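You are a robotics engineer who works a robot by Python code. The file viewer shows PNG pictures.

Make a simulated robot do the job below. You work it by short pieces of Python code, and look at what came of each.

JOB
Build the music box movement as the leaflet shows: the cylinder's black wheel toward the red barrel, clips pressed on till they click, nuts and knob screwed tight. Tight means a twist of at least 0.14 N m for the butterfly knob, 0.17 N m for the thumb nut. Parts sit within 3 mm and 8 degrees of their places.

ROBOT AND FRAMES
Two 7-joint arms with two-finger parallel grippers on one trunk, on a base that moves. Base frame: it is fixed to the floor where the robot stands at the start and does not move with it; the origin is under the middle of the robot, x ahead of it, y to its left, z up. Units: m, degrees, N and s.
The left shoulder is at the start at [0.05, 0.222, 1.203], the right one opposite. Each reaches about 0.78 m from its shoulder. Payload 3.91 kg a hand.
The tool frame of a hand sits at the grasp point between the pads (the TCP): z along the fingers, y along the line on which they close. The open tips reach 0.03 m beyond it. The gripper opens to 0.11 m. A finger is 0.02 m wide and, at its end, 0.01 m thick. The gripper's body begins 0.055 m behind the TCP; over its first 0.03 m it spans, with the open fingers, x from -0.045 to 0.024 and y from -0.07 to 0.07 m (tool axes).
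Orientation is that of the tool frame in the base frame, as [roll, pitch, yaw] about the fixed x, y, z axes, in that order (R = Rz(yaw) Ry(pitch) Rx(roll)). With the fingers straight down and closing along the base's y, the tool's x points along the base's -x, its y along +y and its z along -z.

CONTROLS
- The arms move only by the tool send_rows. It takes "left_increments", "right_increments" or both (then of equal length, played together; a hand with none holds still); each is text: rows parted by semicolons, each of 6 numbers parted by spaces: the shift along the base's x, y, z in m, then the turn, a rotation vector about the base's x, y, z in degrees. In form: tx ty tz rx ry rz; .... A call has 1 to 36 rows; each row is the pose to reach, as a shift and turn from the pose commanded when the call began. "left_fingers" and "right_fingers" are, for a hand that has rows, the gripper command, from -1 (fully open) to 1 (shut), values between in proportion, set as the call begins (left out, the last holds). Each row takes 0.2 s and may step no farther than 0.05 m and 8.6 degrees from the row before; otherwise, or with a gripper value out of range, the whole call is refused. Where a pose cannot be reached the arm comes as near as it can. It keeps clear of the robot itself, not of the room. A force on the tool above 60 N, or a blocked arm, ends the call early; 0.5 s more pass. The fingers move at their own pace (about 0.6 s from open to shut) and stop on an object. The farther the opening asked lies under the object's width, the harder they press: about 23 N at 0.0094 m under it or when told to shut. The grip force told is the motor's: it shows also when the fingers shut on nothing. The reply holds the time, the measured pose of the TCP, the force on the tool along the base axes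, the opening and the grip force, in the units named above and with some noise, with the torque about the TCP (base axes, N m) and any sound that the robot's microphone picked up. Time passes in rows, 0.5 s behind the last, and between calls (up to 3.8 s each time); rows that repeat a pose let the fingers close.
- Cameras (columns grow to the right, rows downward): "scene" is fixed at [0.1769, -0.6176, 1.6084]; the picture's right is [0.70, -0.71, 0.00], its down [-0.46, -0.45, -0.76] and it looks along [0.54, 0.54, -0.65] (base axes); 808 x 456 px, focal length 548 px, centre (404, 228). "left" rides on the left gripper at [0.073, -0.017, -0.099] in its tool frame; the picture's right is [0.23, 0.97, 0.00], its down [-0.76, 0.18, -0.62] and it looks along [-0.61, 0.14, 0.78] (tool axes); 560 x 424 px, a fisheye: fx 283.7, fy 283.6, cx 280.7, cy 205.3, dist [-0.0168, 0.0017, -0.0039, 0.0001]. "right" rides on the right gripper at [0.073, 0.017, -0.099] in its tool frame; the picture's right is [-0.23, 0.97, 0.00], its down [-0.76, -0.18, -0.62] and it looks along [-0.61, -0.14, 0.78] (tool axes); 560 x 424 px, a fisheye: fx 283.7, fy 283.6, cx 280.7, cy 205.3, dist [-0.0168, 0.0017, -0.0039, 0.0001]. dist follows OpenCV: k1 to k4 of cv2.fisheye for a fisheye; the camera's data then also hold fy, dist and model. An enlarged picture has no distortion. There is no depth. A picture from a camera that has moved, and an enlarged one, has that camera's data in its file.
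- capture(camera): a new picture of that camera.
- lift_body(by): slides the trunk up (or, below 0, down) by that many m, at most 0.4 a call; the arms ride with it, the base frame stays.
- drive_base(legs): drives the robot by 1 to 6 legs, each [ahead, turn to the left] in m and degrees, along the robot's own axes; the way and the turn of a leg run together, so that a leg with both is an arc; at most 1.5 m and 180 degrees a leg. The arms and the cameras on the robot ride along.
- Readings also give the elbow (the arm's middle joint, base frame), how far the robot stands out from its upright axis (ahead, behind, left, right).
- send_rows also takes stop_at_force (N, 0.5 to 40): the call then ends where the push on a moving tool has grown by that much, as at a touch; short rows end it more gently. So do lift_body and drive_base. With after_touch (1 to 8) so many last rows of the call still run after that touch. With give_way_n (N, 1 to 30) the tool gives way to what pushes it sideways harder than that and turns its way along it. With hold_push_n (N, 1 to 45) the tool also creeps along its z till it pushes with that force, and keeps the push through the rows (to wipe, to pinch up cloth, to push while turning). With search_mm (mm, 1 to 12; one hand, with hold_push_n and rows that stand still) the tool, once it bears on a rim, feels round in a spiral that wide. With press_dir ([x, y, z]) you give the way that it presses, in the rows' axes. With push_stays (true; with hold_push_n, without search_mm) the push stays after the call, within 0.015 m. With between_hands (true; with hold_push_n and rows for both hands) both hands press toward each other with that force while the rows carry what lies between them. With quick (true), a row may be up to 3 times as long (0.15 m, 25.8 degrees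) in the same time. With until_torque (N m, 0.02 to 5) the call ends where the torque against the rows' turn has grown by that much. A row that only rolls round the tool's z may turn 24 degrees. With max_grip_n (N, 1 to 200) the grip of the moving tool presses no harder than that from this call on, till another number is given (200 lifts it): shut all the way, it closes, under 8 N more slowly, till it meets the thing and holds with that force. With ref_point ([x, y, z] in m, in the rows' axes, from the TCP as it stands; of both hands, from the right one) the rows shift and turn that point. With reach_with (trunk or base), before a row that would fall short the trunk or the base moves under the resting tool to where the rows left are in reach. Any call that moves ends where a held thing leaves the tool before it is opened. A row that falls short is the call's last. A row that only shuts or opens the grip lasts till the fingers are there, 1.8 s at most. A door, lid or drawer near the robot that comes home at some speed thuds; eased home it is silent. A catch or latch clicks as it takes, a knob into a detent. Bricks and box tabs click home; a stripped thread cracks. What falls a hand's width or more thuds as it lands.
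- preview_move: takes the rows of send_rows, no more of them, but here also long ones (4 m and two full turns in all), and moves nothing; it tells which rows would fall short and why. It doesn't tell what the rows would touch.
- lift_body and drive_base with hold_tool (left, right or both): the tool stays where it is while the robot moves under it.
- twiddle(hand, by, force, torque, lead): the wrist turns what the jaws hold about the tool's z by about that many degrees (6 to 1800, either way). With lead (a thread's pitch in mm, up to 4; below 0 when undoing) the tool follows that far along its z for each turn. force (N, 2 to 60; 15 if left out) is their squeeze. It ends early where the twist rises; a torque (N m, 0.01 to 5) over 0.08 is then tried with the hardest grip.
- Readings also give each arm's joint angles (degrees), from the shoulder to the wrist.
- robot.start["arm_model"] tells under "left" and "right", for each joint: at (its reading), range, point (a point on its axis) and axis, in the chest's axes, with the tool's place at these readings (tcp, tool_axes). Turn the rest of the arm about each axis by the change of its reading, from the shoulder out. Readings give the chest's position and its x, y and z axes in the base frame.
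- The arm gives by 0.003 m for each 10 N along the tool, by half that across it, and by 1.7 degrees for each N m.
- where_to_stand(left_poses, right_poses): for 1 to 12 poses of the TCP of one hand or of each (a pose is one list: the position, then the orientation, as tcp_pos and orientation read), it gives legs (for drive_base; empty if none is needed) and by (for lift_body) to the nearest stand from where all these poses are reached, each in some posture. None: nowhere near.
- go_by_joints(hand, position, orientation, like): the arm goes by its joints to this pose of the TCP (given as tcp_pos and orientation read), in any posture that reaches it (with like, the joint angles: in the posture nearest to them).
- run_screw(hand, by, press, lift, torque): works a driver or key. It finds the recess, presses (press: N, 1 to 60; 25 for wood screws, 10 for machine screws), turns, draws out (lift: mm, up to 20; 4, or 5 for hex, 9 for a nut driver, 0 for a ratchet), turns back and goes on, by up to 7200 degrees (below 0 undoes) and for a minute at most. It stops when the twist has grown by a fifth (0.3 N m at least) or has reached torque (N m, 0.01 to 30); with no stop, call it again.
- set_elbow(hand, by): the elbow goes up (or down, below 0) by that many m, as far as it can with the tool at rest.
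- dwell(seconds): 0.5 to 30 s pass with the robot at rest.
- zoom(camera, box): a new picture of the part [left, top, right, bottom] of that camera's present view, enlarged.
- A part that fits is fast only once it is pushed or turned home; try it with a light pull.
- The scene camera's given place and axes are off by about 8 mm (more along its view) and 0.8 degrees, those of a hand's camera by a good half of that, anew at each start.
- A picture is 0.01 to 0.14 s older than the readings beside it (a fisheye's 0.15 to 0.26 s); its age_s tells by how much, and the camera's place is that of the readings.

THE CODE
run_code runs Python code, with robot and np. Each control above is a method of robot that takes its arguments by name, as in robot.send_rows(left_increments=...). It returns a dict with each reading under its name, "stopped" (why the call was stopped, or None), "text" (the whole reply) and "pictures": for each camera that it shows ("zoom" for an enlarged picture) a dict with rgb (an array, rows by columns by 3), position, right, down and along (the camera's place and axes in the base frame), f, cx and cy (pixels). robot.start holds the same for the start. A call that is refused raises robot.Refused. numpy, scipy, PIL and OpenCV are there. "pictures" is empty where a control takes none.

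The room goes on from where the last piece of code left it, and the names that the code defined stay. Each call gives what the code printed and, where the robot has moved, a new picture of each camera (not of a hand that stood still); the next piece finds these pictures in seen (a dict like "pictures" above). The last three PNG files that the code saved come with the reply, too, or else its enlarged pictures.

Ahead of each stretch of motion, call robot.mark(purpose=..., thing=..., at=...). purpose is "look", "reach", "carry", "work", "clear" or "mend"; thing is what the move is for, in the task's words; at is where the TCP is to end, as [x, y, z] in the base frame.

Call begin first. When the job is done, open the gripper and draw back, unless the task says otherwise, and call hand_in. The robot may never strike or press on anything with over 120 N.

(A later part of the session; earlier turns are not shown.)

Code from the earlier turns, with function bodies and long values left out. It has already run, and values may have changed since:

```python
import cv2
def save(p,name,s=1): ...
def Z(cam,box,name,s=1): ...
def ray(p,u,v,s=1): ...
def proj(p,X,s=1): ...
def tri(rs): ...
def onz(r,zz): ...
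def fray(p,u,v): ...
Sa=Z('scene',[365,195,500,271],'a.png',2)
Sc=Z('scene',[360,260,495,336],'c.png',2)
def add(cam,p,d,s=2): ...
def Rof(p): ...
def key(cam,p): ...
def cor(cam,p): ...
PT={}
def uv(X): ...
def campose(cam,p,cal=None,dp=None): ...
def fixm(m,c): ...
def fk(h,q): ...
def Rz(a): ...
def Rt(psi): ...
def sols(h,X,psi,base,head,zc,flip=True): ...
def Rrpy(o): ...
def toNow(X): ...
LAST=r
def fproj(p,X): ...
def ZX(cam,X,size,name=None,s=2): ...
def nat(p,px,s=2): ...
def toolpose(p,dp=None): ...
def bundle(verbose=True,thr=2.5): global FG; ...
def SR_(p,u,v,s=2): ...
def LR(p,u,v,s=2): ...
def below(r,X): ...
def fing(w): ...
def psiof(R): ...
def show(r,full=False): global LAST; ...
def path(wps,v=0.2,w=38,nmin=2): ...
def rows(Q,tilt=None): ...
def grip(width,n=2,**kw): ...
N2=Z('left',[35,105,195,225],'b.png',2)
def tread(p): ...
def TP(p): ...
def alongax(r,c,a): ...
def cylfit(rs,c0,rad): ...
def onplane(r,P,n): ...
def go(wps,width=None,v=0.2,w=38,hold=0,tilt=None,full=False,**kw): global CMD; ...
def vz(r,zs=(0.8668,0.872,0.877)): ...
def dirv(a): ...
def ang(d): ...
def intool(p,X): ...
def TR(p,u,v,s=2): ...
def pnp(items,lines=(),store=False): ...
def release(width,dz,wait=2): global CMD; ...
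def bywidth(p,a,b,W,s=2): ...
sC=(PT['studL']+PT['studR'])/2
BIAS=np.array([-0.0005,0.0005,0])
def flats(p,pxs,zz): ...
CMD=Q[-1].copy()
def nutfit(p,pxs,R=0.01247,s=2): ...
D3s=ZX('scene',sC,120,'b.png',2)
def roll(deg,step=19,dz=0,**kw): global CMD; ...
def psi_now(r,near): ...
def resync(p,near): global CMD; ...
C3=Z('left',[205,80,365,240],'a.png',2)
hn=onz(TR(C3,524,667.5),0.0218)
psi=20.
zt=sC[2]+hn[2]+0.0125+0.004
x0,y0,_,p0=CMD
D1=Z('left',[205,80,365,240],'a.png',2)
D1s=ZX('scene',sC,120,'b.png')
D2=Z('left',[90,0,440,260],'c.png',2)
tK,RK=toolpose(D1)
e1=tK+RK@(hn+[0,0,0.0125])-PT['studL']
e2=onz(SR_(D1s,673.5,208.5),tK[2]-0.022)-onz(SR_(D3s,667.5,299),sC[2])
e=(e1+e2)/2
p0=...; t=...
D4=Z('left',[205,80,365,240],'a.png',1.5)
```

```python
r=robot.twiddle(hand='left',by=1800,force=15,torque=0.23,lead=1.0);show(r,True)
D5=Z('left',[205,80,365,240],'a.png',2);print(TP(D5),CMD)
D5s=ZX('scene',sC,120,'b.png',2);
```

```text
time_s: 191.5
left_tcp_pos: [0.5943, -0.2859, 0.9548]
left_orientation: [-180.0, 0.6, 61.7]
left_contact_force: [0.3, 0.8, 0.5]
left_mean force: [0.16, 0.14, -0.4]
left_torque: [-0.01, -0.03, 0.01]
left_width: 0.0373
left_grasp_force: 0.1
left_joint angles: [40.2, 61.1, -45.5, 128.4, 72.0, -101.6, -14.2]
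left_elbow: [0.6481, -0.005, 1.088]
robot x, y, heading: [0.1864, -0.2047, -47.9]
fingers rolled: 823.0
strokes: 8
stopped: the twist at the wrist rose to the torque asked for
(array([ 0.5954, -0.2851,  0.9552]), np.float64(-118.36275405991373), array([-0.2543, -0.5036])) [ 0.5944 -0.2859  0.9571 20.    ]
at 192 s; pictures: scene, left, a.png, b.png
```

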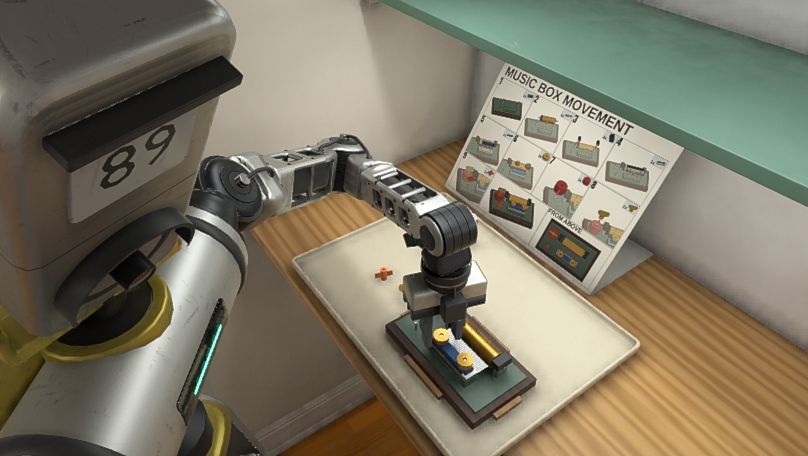

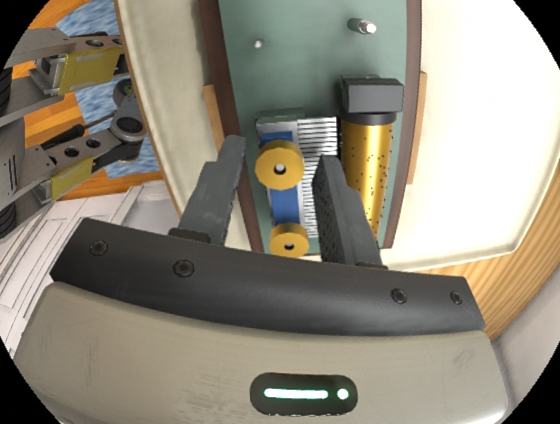

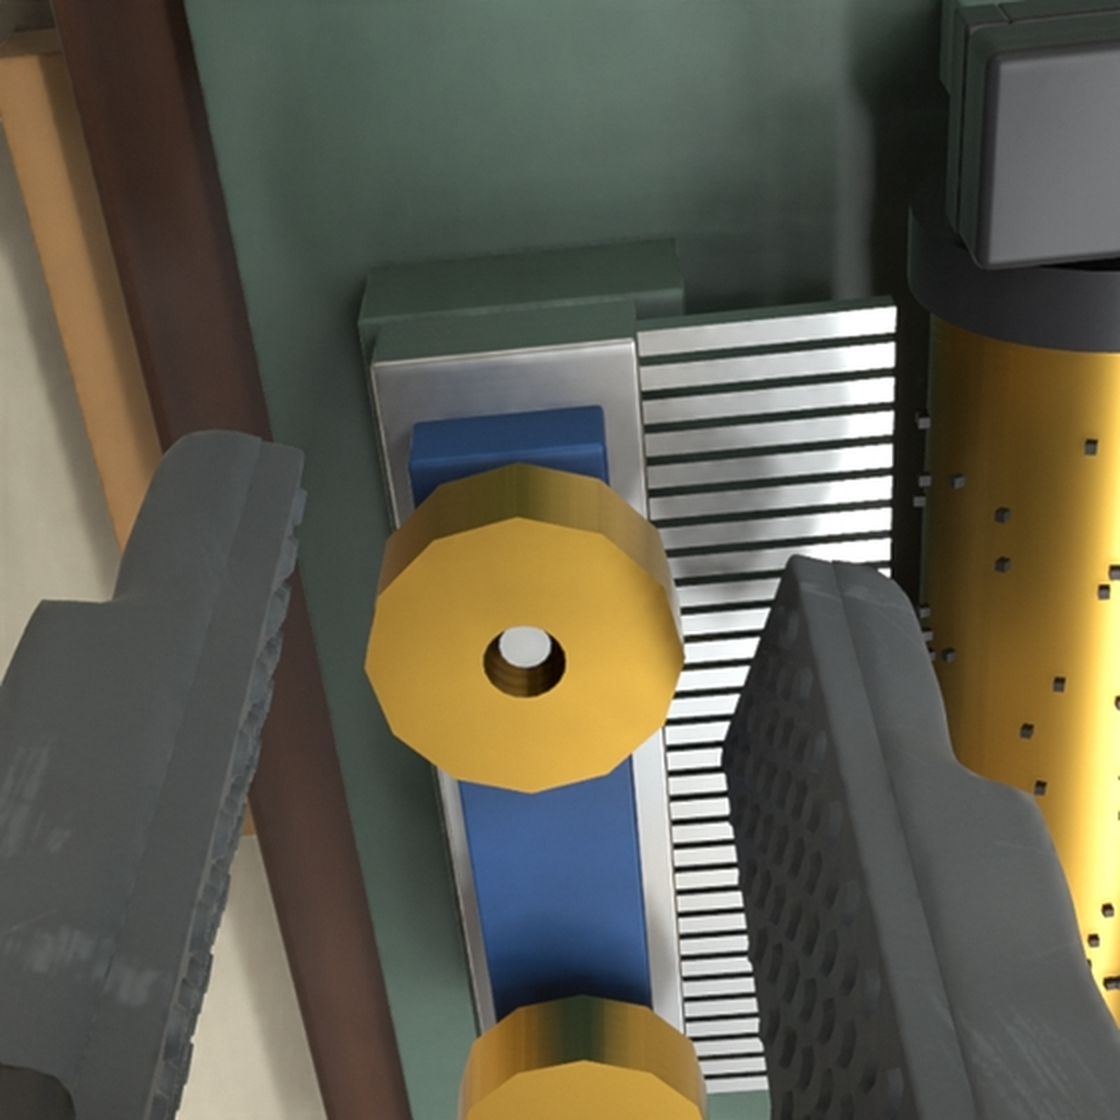

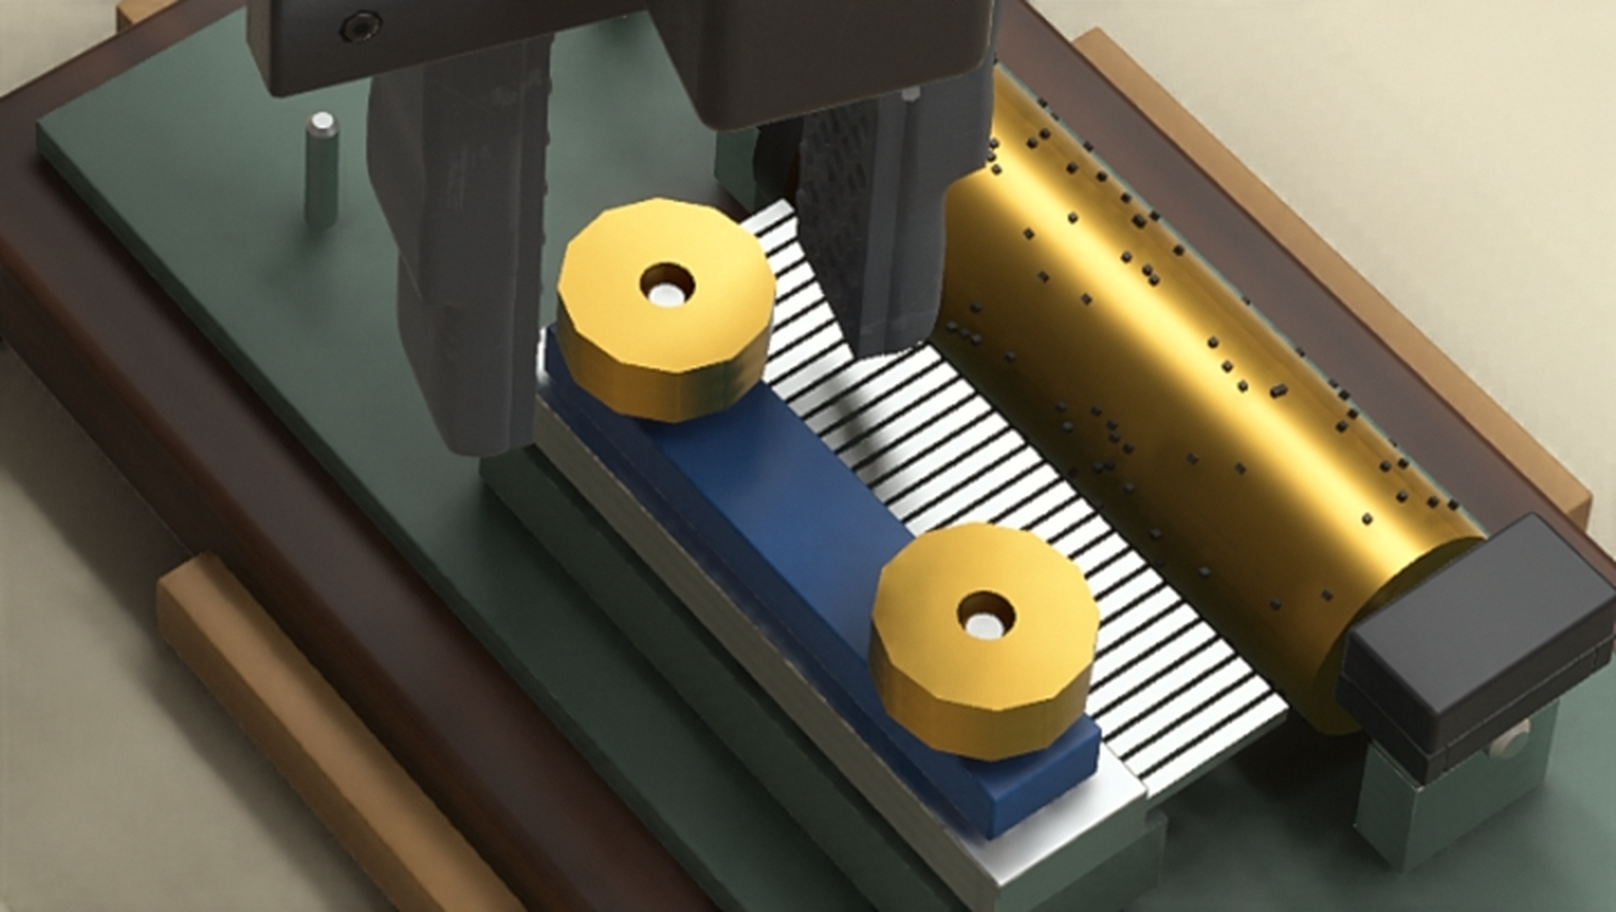

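```python
tl=resync(D5,-118);print(CMD,tl)
x0,y0,z0,p0=CMD;bp=PT['barrel'];pn=-100.
tl=list((Rz(pn-p0)@np.r_[tl,0])[:2])
print('barrel dia',np.linalg.norm(onz(SR_(Sa,728,625),bp[2])-onz(SR_(Sa,988,625),bp[2])),'hole',np.linalg.norm(onz(SR_(Sa,831,624),bp[2])-onz(SR_(Sa,883,624),bp[2])))
robot.mark(purpose='clear',thing='thumb nut',at=[x0,y0,0.972])
go([[x0,y0,0.972,p0]],v=0.1)
robot.mark(purpose='reach',thing='red barrel',at=[bp[0],bp[1],0.927])
go([[x0+0.02,y0+0.02,0.99,p0],[bp[0],bp[1],0.975,pn],[bp[0],bp[1],0.945,pn],[bp[0],bp[1],0.927,pn]],width=0.054,v=0.17,hold=1,tilt=tl,full=True)
C1=Z('left',[195,70,375,250],'a.png',2);print(TP(C1),CMD)
```

```text
[   0.5949   -0.2855    0.955  -118.3   ] [np.float64(0.515949830979917), np.float64(-0.2693639612545124)]
barrel dia 0.041942151958166765 hole 0.008389898458574602
t 192.5 tcp [0.5955, -0.2853, 0.9715] [-179.9, 0.6, 61.7] F [0.0, -1.2, -0.1] w 0.0373 g 0.0 stop None ["left joints allow a turn about the tool's z of: [160.0, -190.0]"]
time_s: 195.2
left_tcp_pos: [0.7757, -0.1159, 0.9259]
left_orientation: [-179.9, 0.2, 79.9]
left_contact_force: [0.5, 0.5, 0.3]
left_torque: [0.0, -0.02, 0.0]
left_width: 0.0546
left_grasp_force: 0.0
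left_joint angles: [25.8, 94.3, -45.2, 101.5, 90.2, -70.1, -43.6]
left_elbow: [0.6112, 0.0986, 1.2148]
left joints allow a turn about the tool's z of: [130.0, -210.0]
robot x, y, heading: [0.1864, -0.2047, -47.9]
(array([ 0.7742, -0.1156,  0.9267]), np.float64(-100.17544010159197), array([ 0.0028, -0.1983])) [   0.7748   -0.116     0.927  -100.    ]
at 195 s; pictures: scene, left, a.png
```

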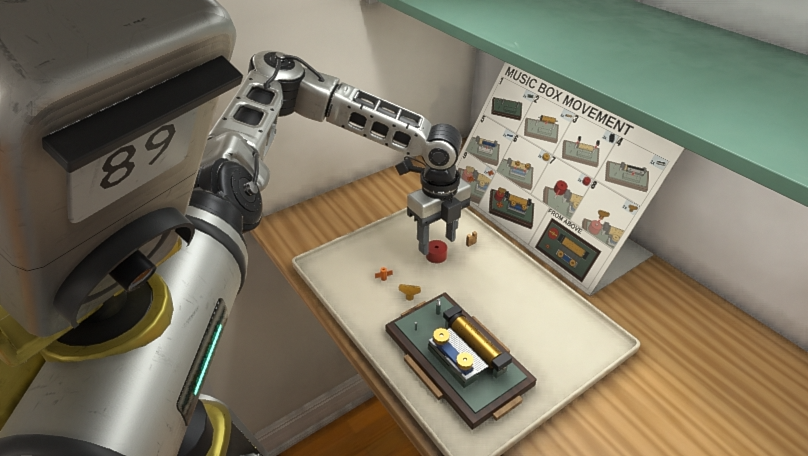

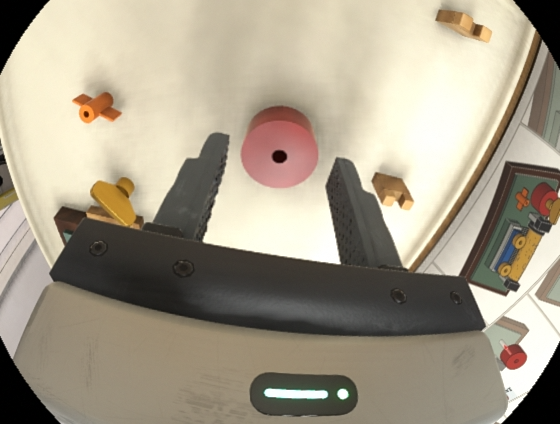

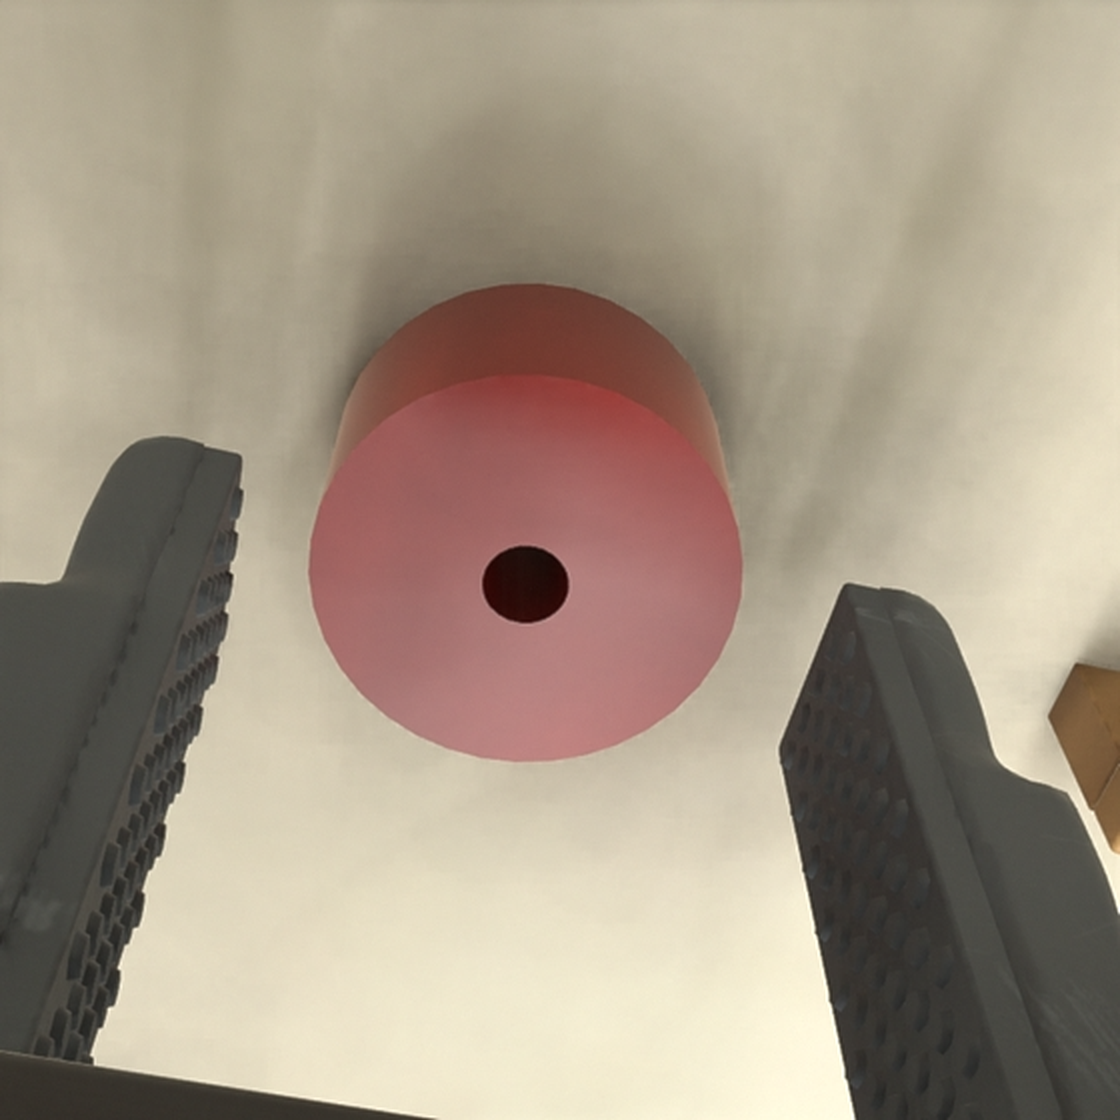

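```python
KN=Z('left',[60,80,150,235],'c.png',2)
m=onz(TR(C1,525.5,584),0.036);print(m)
e=Rt(CMD[3])@[m[0],m[1]-0.0003,0]
tg=[CMD[0]+0.6*e[0],CMD[1]+0.6*e[1],0.9075,CMD[3]]
robot.mark(purpose='reach',thing='red barrel',at=tg[:3])
r=go([tg],v=0.05);grip(0.0,2)
C3=Z('left',[195,70,375,250],'d.png',2);print(TP(C3),CMD)
zb=(CMD[2]+LAST['left_tcp_pos'][2]+toolpose(C3)[0][2])/3-PT['barrel'][2]
def darkhole(p,guess,rad=40,thr=None):
    g=p['rgb'].astype(float).sum(2);u0,v0=int(guess[0]/2),int(guess[1]/2);sub=g[v0-rad:v0+rad,u0-rad:u0+rad]
    th=(np.percentile(sub,5)+np.percentile(sub,60))/2
    n,lab,stt,cen=cv2.connectedComponentsWithStats((sub<th).astype(np.uint8));i=1+np.argmax(stt[1:,4]);c=cen[i]+[u0-rad,v0-rad]
    return (c+.5)*2-.5
px=darkhole(C3,(525,660));hn=onz(TR(C3,*px),zb);print(px,hn)
assert abs(hn[0])<0.003 and abs(hn[1])<0.002
psi=-100.;t=PT['arbor']-Rt(psi)@np.array([hn[0],hn[1],0]);zt=0.9275+zb+0.0235
robot.mark(purpose='carry',thing='red barrel',at=[t[0],t[1],zt])
x0,y0,_,p0=CMD
go([[x0,y0,0.93,p0],[x0,y0,0.985,p0],[t[0],t[1],0.995,psi],[t[0],t[1],0.98,psi],[t[0],t[1],zt,psi]],v=0.13,hold=2,full=True)
D1=Z('left',[195,70,375,250],'a.png',2);print(TP(D1),CMD)
D1s=ZX('scene',PT['arbor'],120,'b.png');
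D2=Z('left',[130,30,420,260],'c.png',2)
```

```text
[-0.0004 -0.0001  0.036 ]
t 196.3 tcp [0.7743, -0.1165, 0.9063] [-179.9, 0.2, 79.9] F [0.0, -0.7, 0.6] w 0.0546 g 0.0 stop None ["left joints allow a turn about the tool's z of: [130.0, -210.0]"]
t 197.1 tcp [0.7745, -0.1165, 0.9063] [-180.0, 0.2, 79.9] F [0.3, -0.5, 0.1] w 0.0407 g 22.8 stop None ["left joints allow a turn about the tool's z of: [130.0, -210.0]"]
(array([ 0.773 , -0.1156,  0.9066]), np.float64(-100.21439411043129), array([-0.1359, -0.1835])) [   0.7745   -0.1162    0.9075 -100.    ]
[527.801  689.9574] [0.0001 0.0002 0.0163]
time_s: 200.0
left_tcp_pos: [0.6512, -0.2289, 0.9658]
left_orientation: [-180.0, 0.3, 79.9]
left_contact_force: [0.1, 0.2, -0.1]
left_mean force: [-0.21, -0.12, -1.8]
left_torque: [-0.03, -0.05, 0.0]
left_width: 0.0407
left_grasp_force: 23.0
left_joint angles: [31.7, 77.0, -36.1, 125.4, 79.0, -93.1, -10.1]
left_elbow: [0.6332, 0.058, 1.1415]
left joints allow a turn about the tool's z of: [160.0, -180.0]
robot x, y, heading: [0.1864, -0.2047, -47.9]
(array([ 0.6521, -0.2305,  0.9657]), np.float64(-100.11269699254335), array([-0.1249, -0.3016])) [   0.6526   -0.2292    0.9673 -100.    ]
at 200 s; pictures: scene, left, a.png, b.png, c.png
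```

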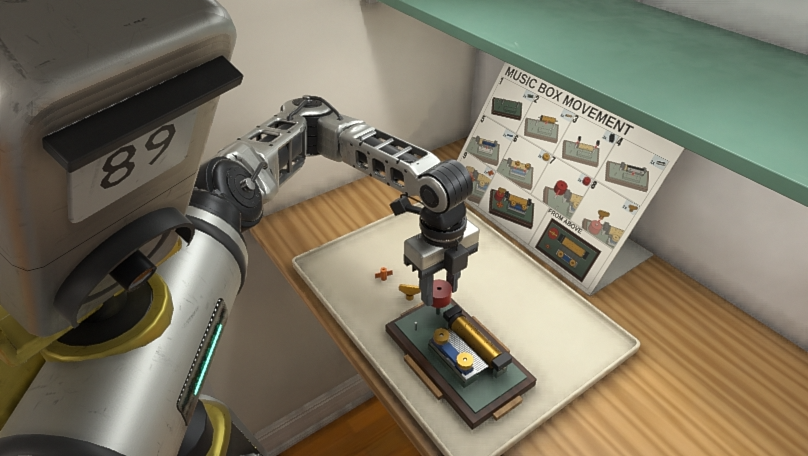

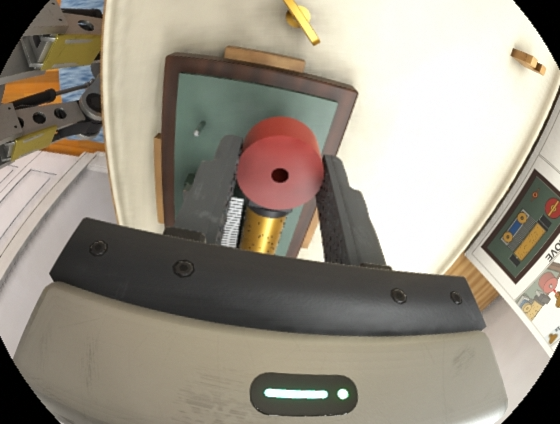

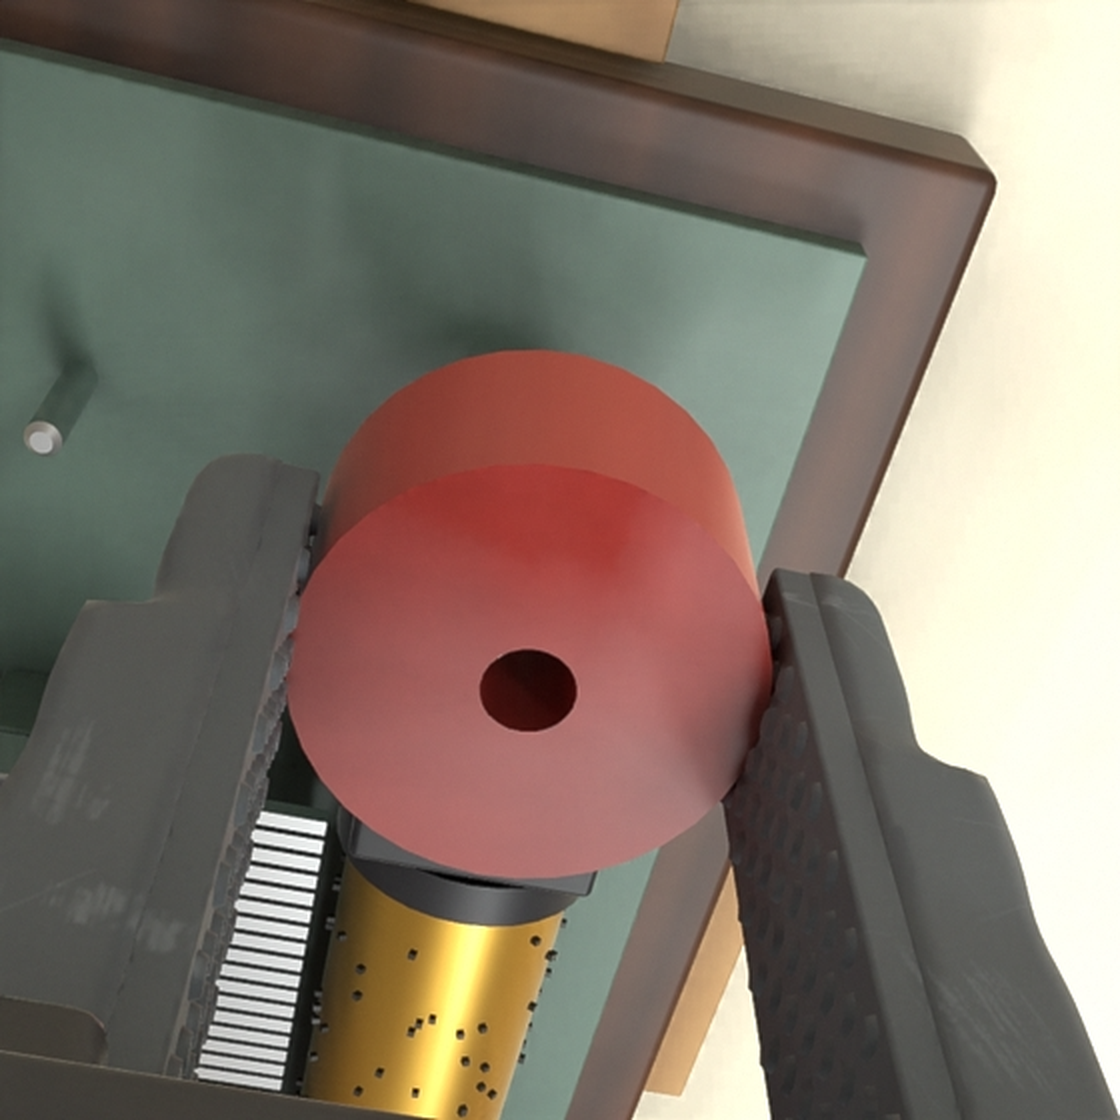

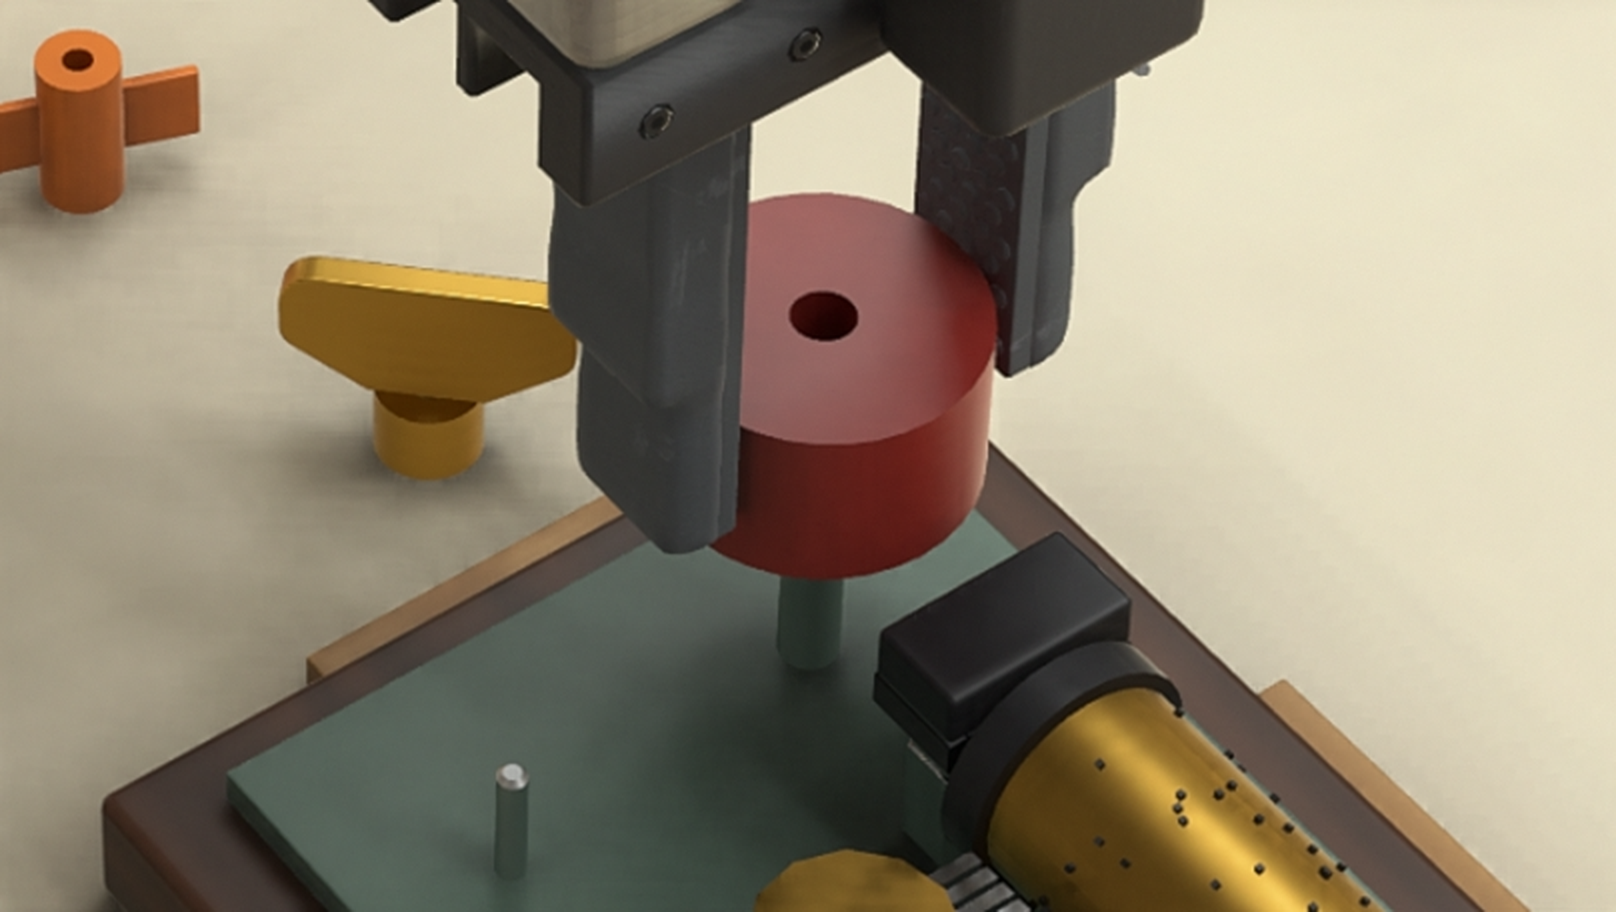

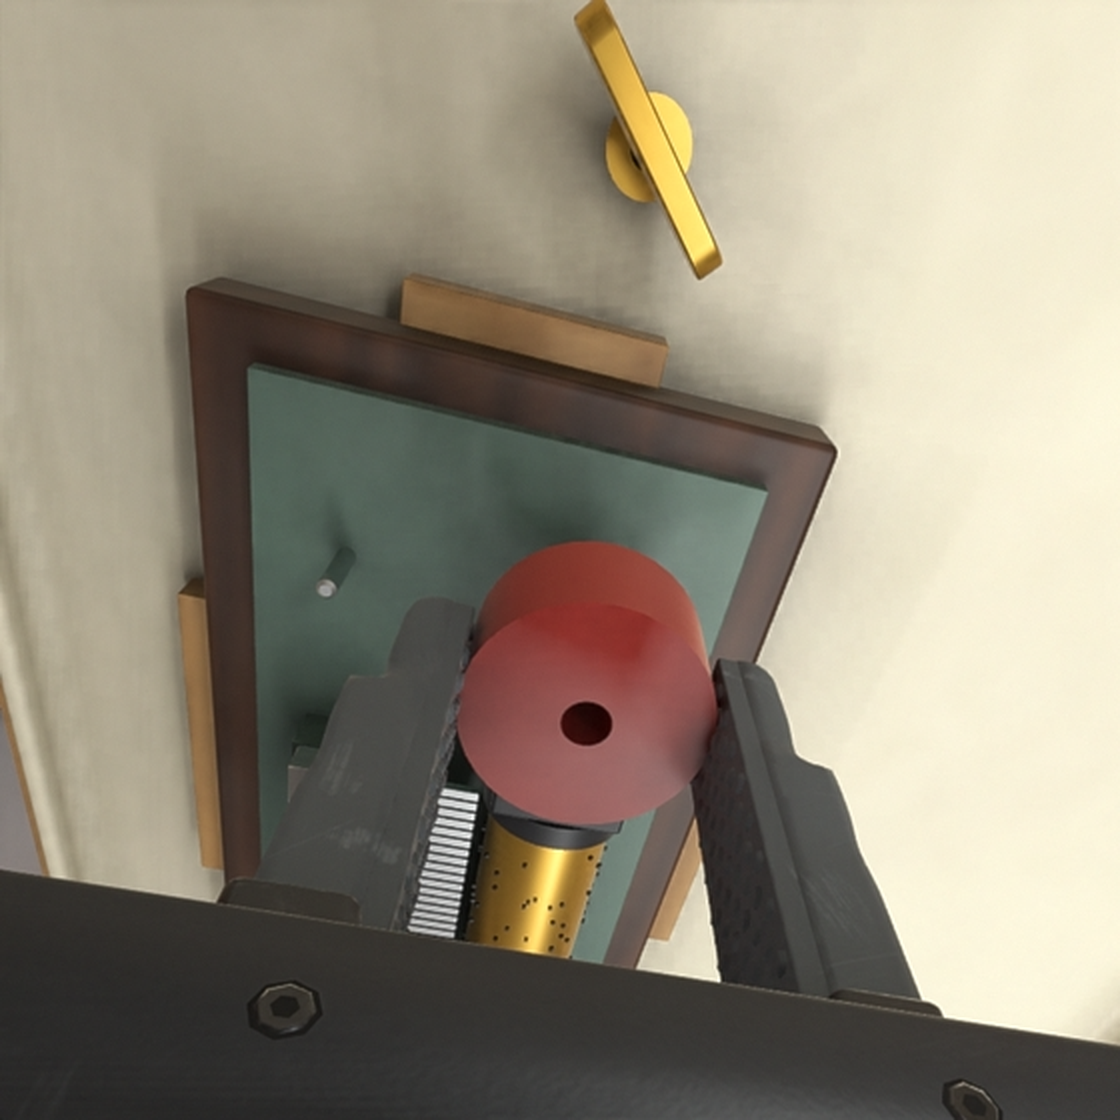

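```python
pnp([(D1,'pin',(41,441)),(D2,'plateFL',(247,369)),(D1,'plateBL',(867,256)),(D2,'benchFL',(295,742))],[(D1,'plateBL','plateBR',(566,1119)),(D2,'plateFL','plateFR',(261,865))])
tK,RK=toolpose(D1)
X,er=tri([LR(D1,528,690),SR_(D1s,824,316)]);e1=X+RK@[0,0,0.0235]-PT['arbor'];print('bore bottom - arbor',e1,er,intool(D1,X))
print('pin now',onz(SR_(D1s,512.5,772),PT['pin'][2])-PT['pin'])
KD=D2;KD2=Z('left',[262,0,342,60],'c.png',2)
e=e1.copy();e[2]=0
if np.linalg.norm(e)<0.002:
    t=CMD[:3]-0.7*e;p0=CMD[3]
    robot.mark(purpose='carry',thing='red barrel',at=[t[0],t[1],0.929])
    r=go([[t[0],t[1],t[2]-0.001,p0],[t[0],t[1],t[2]-0.004,p0],[t[0],t[1],0.9285,p0]],v=0.02,stop_at_force=5,tilt=[0.1,0])
    D3=Z('left',[195,70,375,250],'a.png',2);print(TP(D3),CMD)
    D3s=ZX('scene',PT['arbor'],120,'b.png',2);
```

```text
pnp res mm [ 0.13  0.14  0.15 -0.12  0.09 -0.02 -0.51  0.01 -0.07  0.27] dp [ 0.24  1.47  0.11  2.29 -1.95 -2.44]
tool (array([ 0.6523, -0.2288,  0.9656]), np.float64(-100.25263752250541), array([-0.0137, -0.1705])) -CMD [-0.21  0.41 -1.63]
bore bottom - arbor [-0.0001  0.0002  0.0033] [0.0002, 0.0002] [0.     0.0003 0.0162]
pin now [0.0003 0.0001 0.    ]
t 202.7 tcp [0.6519, -0.2288, 0.9292] [-180.0, 0.2, 79.9] F [-0.3, 0.7, 3.0] w 0.0407 g 22.8 stop None ["left joints allow a turn about the tool's z of: [160.0, -190.0]"]
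(array([ 0.6524, -0.2292,  0.9302]), np.float64(-100.22152210417795), array([-0.0562, -0.1569])) [   0.6526   -0.2293    0.9285 -100.    ]
at 203 s; pictures: scene, left, c.png, a.png, b.png
```

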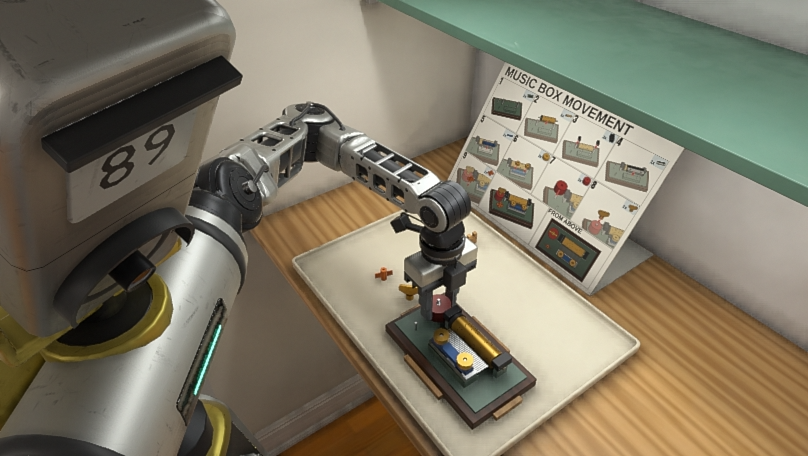

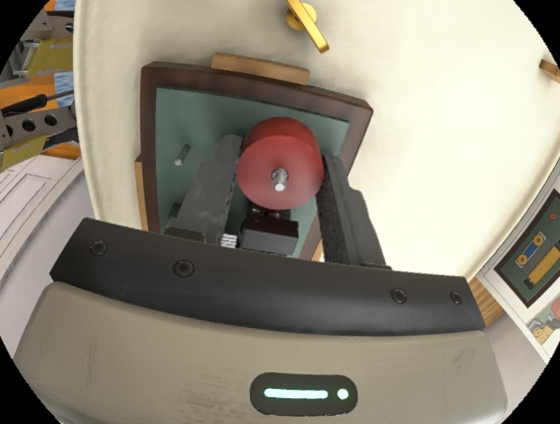

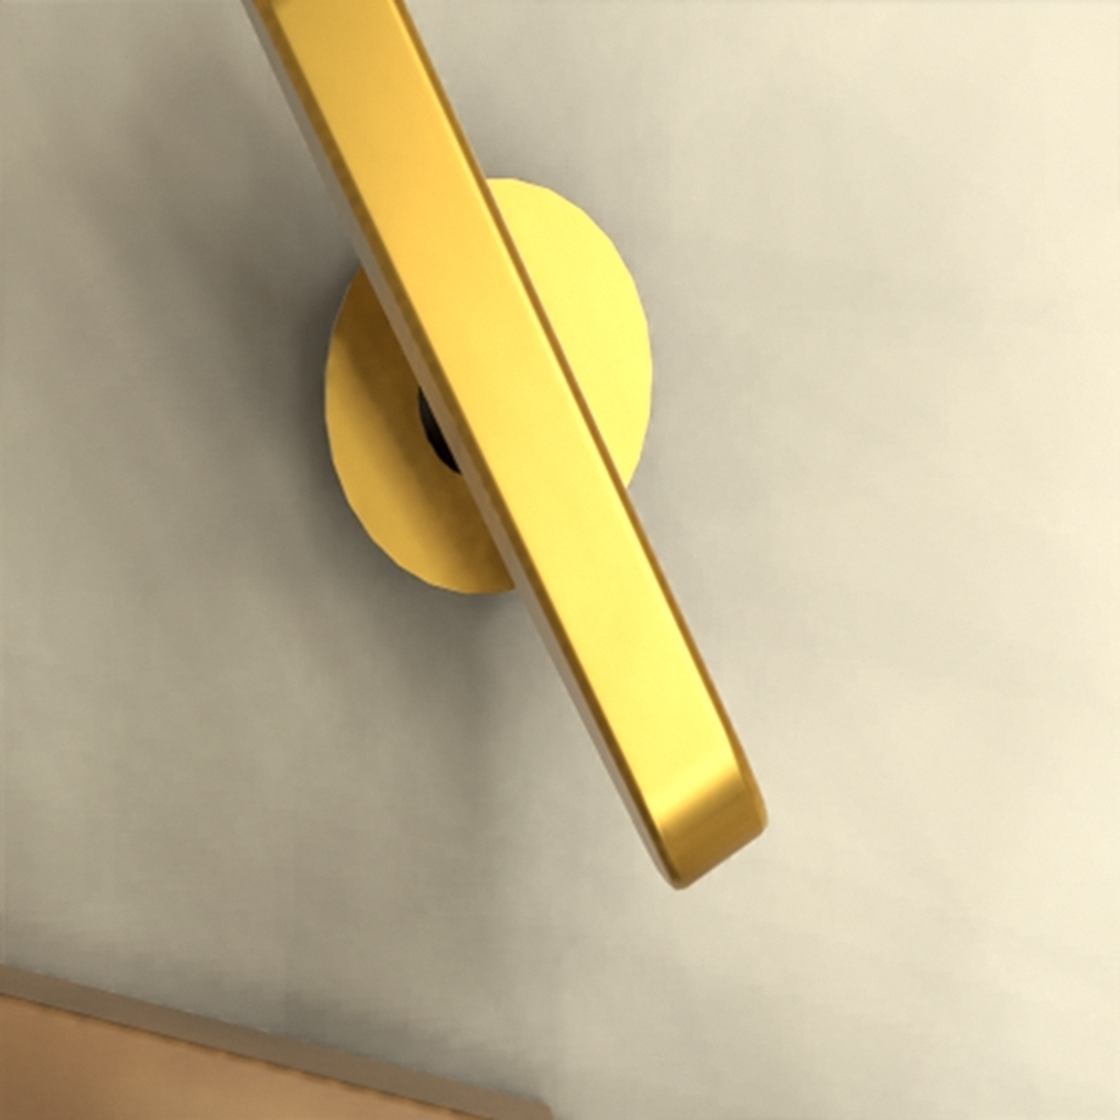

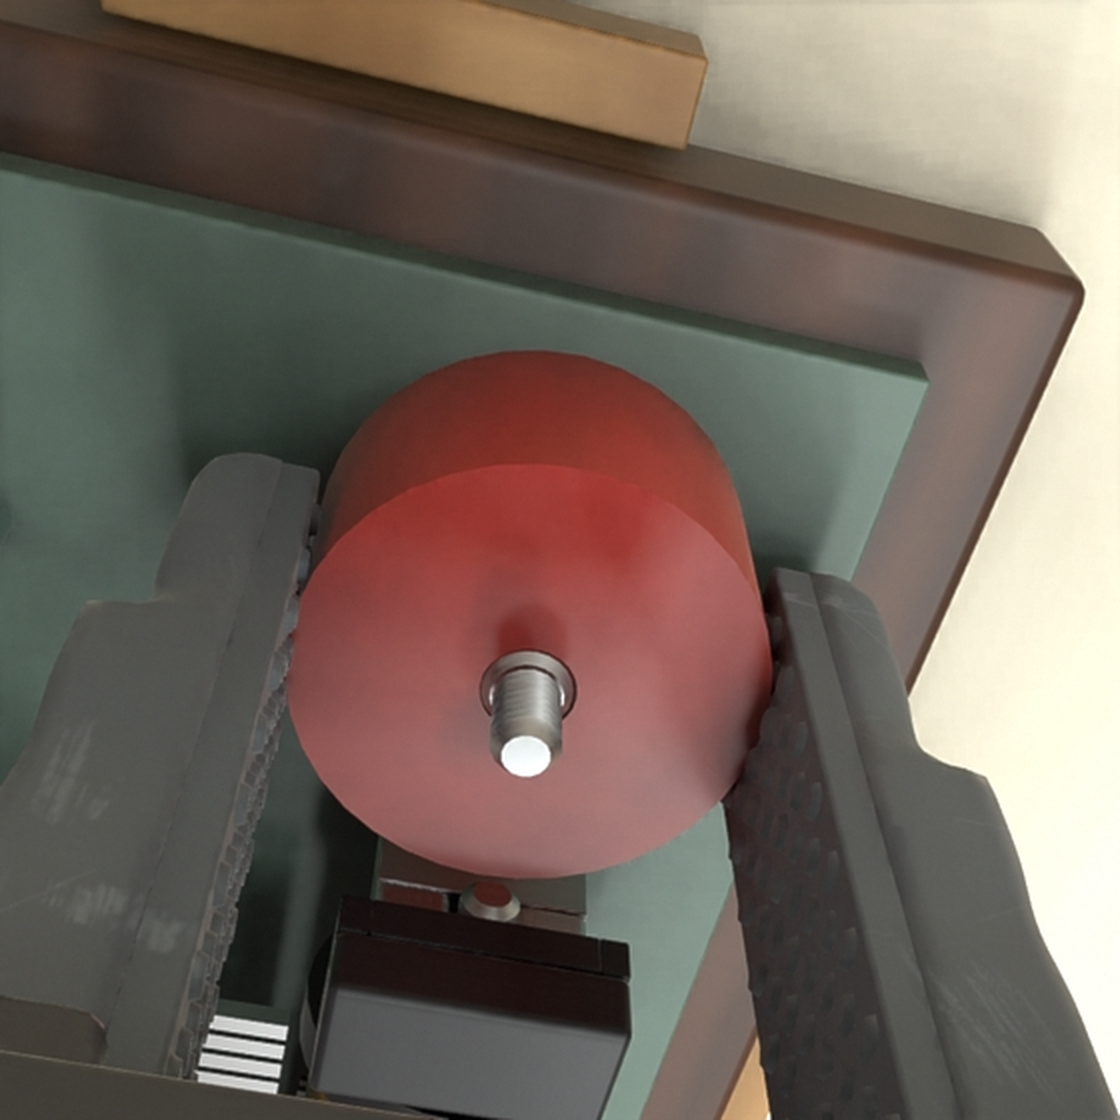

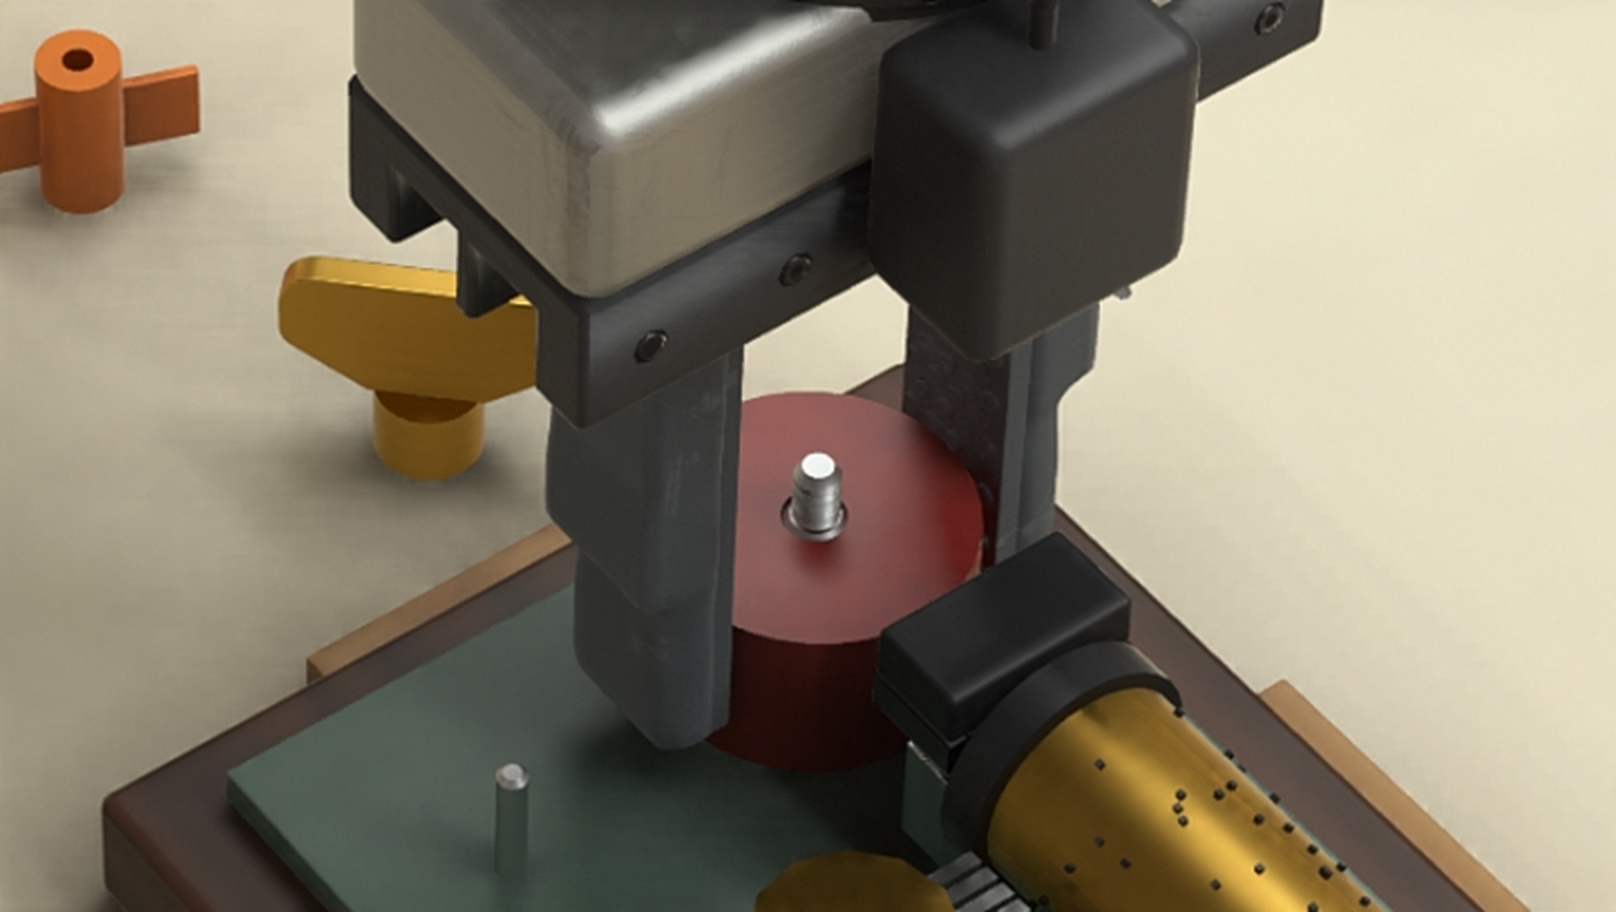

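```python
kh,er=tri([LR(KD2,488.5,386),SR_(D1s,428,380)]);print('hub top',kh,er,'hub bottom',below(SR_(D1s,429,439.5),kh))
kt=below(SR_(Sc,596,311),kh);print('wing top',kt)
a_,b_=onz(LR(KD,590,7),kt[2]-0.004),onz(LR(KD,711,272),kt[2]-0.004);print((a_+b_)/2,np.linalg.norm(a_-b_),ang(b_-a_))
e1=[onz(LR(KD2,*px),kt[2]) for px in ((410,0),(735,728),(256,0),(645,820))];print(ang(e1[1]-e1[0]),ang(e1[3]-e1[2]),'thick',abs((e1[0]-e1[2])@dirv(ang(e1[1]-e1[0])+90)))
print('hub dia',np.linalg.norm(onz(SR_(D1s,373,420),kh[2]-.006)-onz(SR_(D1s,484,420),kh[2]-.006)))
print('wing end bottom',below(SR_(Sc,463,358),a_))
# fan
fp=PT['fan'];wa,er1=tri([SR_(Sc,176,164),LR(N2,115,362)]);wb,er2=tri([SR_(Sc,388,122),LR(N2,366,475)]);print('fan',fp,wa,er1,wb,er2,ang(wb-wa),np.linalg.norm(wb-wa),below(SR_(Sc,181,221),wa))
print('fan hub',np.linalg.norm(onz(SR_(Sc,242,114),fp[2])-onz(SR_(Sc,320,114),fp[2])),'hole',np.linalg.norm(onz(SR_(Sc,266.5,114),fp[2])-onz(SR_(Sc,295.5,114),fp[2])),'pin',np.linalg.norm(onz(SR_(Sc,654,758),.906)-onz(SR_(Sc,684,758),.906)))
print('arbor now',onz(SR_(D3s,817.5,466),PT['arbor'][2])-PT['arbor'])
```

```text
hub top [ 0.6598 -0.1553  0.8777] [0.0, 0.0] hub bottom [ 0.6599 -0.1554  0.866 ]
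wing top [ 0.6599 -0.1554  0.8969]
[ 0.66   -0.1556  0.8929] 0.03921844902678593 -55.063485460816445
-54.986729521218265 -54.67653007590397 thick 0.005081415728098772
hub dia 0.014892220915765326
wing end bottom [ 0.6482 -0.1391  0.8835]
fan [ 0.6603 -0.0873  0.8905] [ 0.6456 -0.079   0.8843] [0.0, 0.0] [ 0.675  -0.0957  0.8842] [0.0, 0.0] -29.58529528759127 0.033811564286758626 [ 0.6458 -0.0792  0.8718]
fan hub 0.012038107338666934 hole 0.004475706571414527 pin 0.004089539190223795
arbor now [0.0003 0.0001 0.    ]
at 203 s; pictures: none, as the robot has not moved
```

```python
robot.mark(purpose='clear',thing='red barrel',at=[CMD[0],CMD[1],0.96])
release(0.05,0.031)
x0,y0,z0,p0=CMD;pn=-54.8
robot.mark(purpose='reach',thing='butterfly knob',at=[kh[0],kh[1],0.933])
go([[x0+0.001,y0+0.012,0.97,p0+8],[kh[0],kh[1],0.965,pn],[kh[0],kh[1],0.933,pn]],width=0.018,v=0.12,hold=1)
C1=Z('left',[205,80,365,240],'a.png',2);print(TP(C1),CMD)
C1s=ZX('scene',kt,100,'b.png');C1b=Z('left',[150,0,420,260],'c.png',2)
```

```text
t 204.5 tcp [0.653, -0.2285, 0.9584] [-180.0, 0.3, 79.9] F [-0.5, -0.2, 0.7] w 0.0499 g 0.0 stop None ["left joints allow a turn about the tool's z of: [160.0, -180.0]"]
t 206.7 tcp [0.6594, -0.1564, 0.9327] [179.9, -0.1, 125.0] F [0.2, 0.4, -0.4] w 0.0178 g 0.0 stop None ["left joints allow a turn about the tool's z of: [200.0, -140.0]"]
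(array([ 0.659 , -0.1556,  0.9333]), np.float64(-54.853985209142806), array([-0.018 ,  0.0379])) [  0.6598  -0.1553   0.933  -54.8   ]
at 207 s; pictures: scene, left, a.png, b.png, c.png
```

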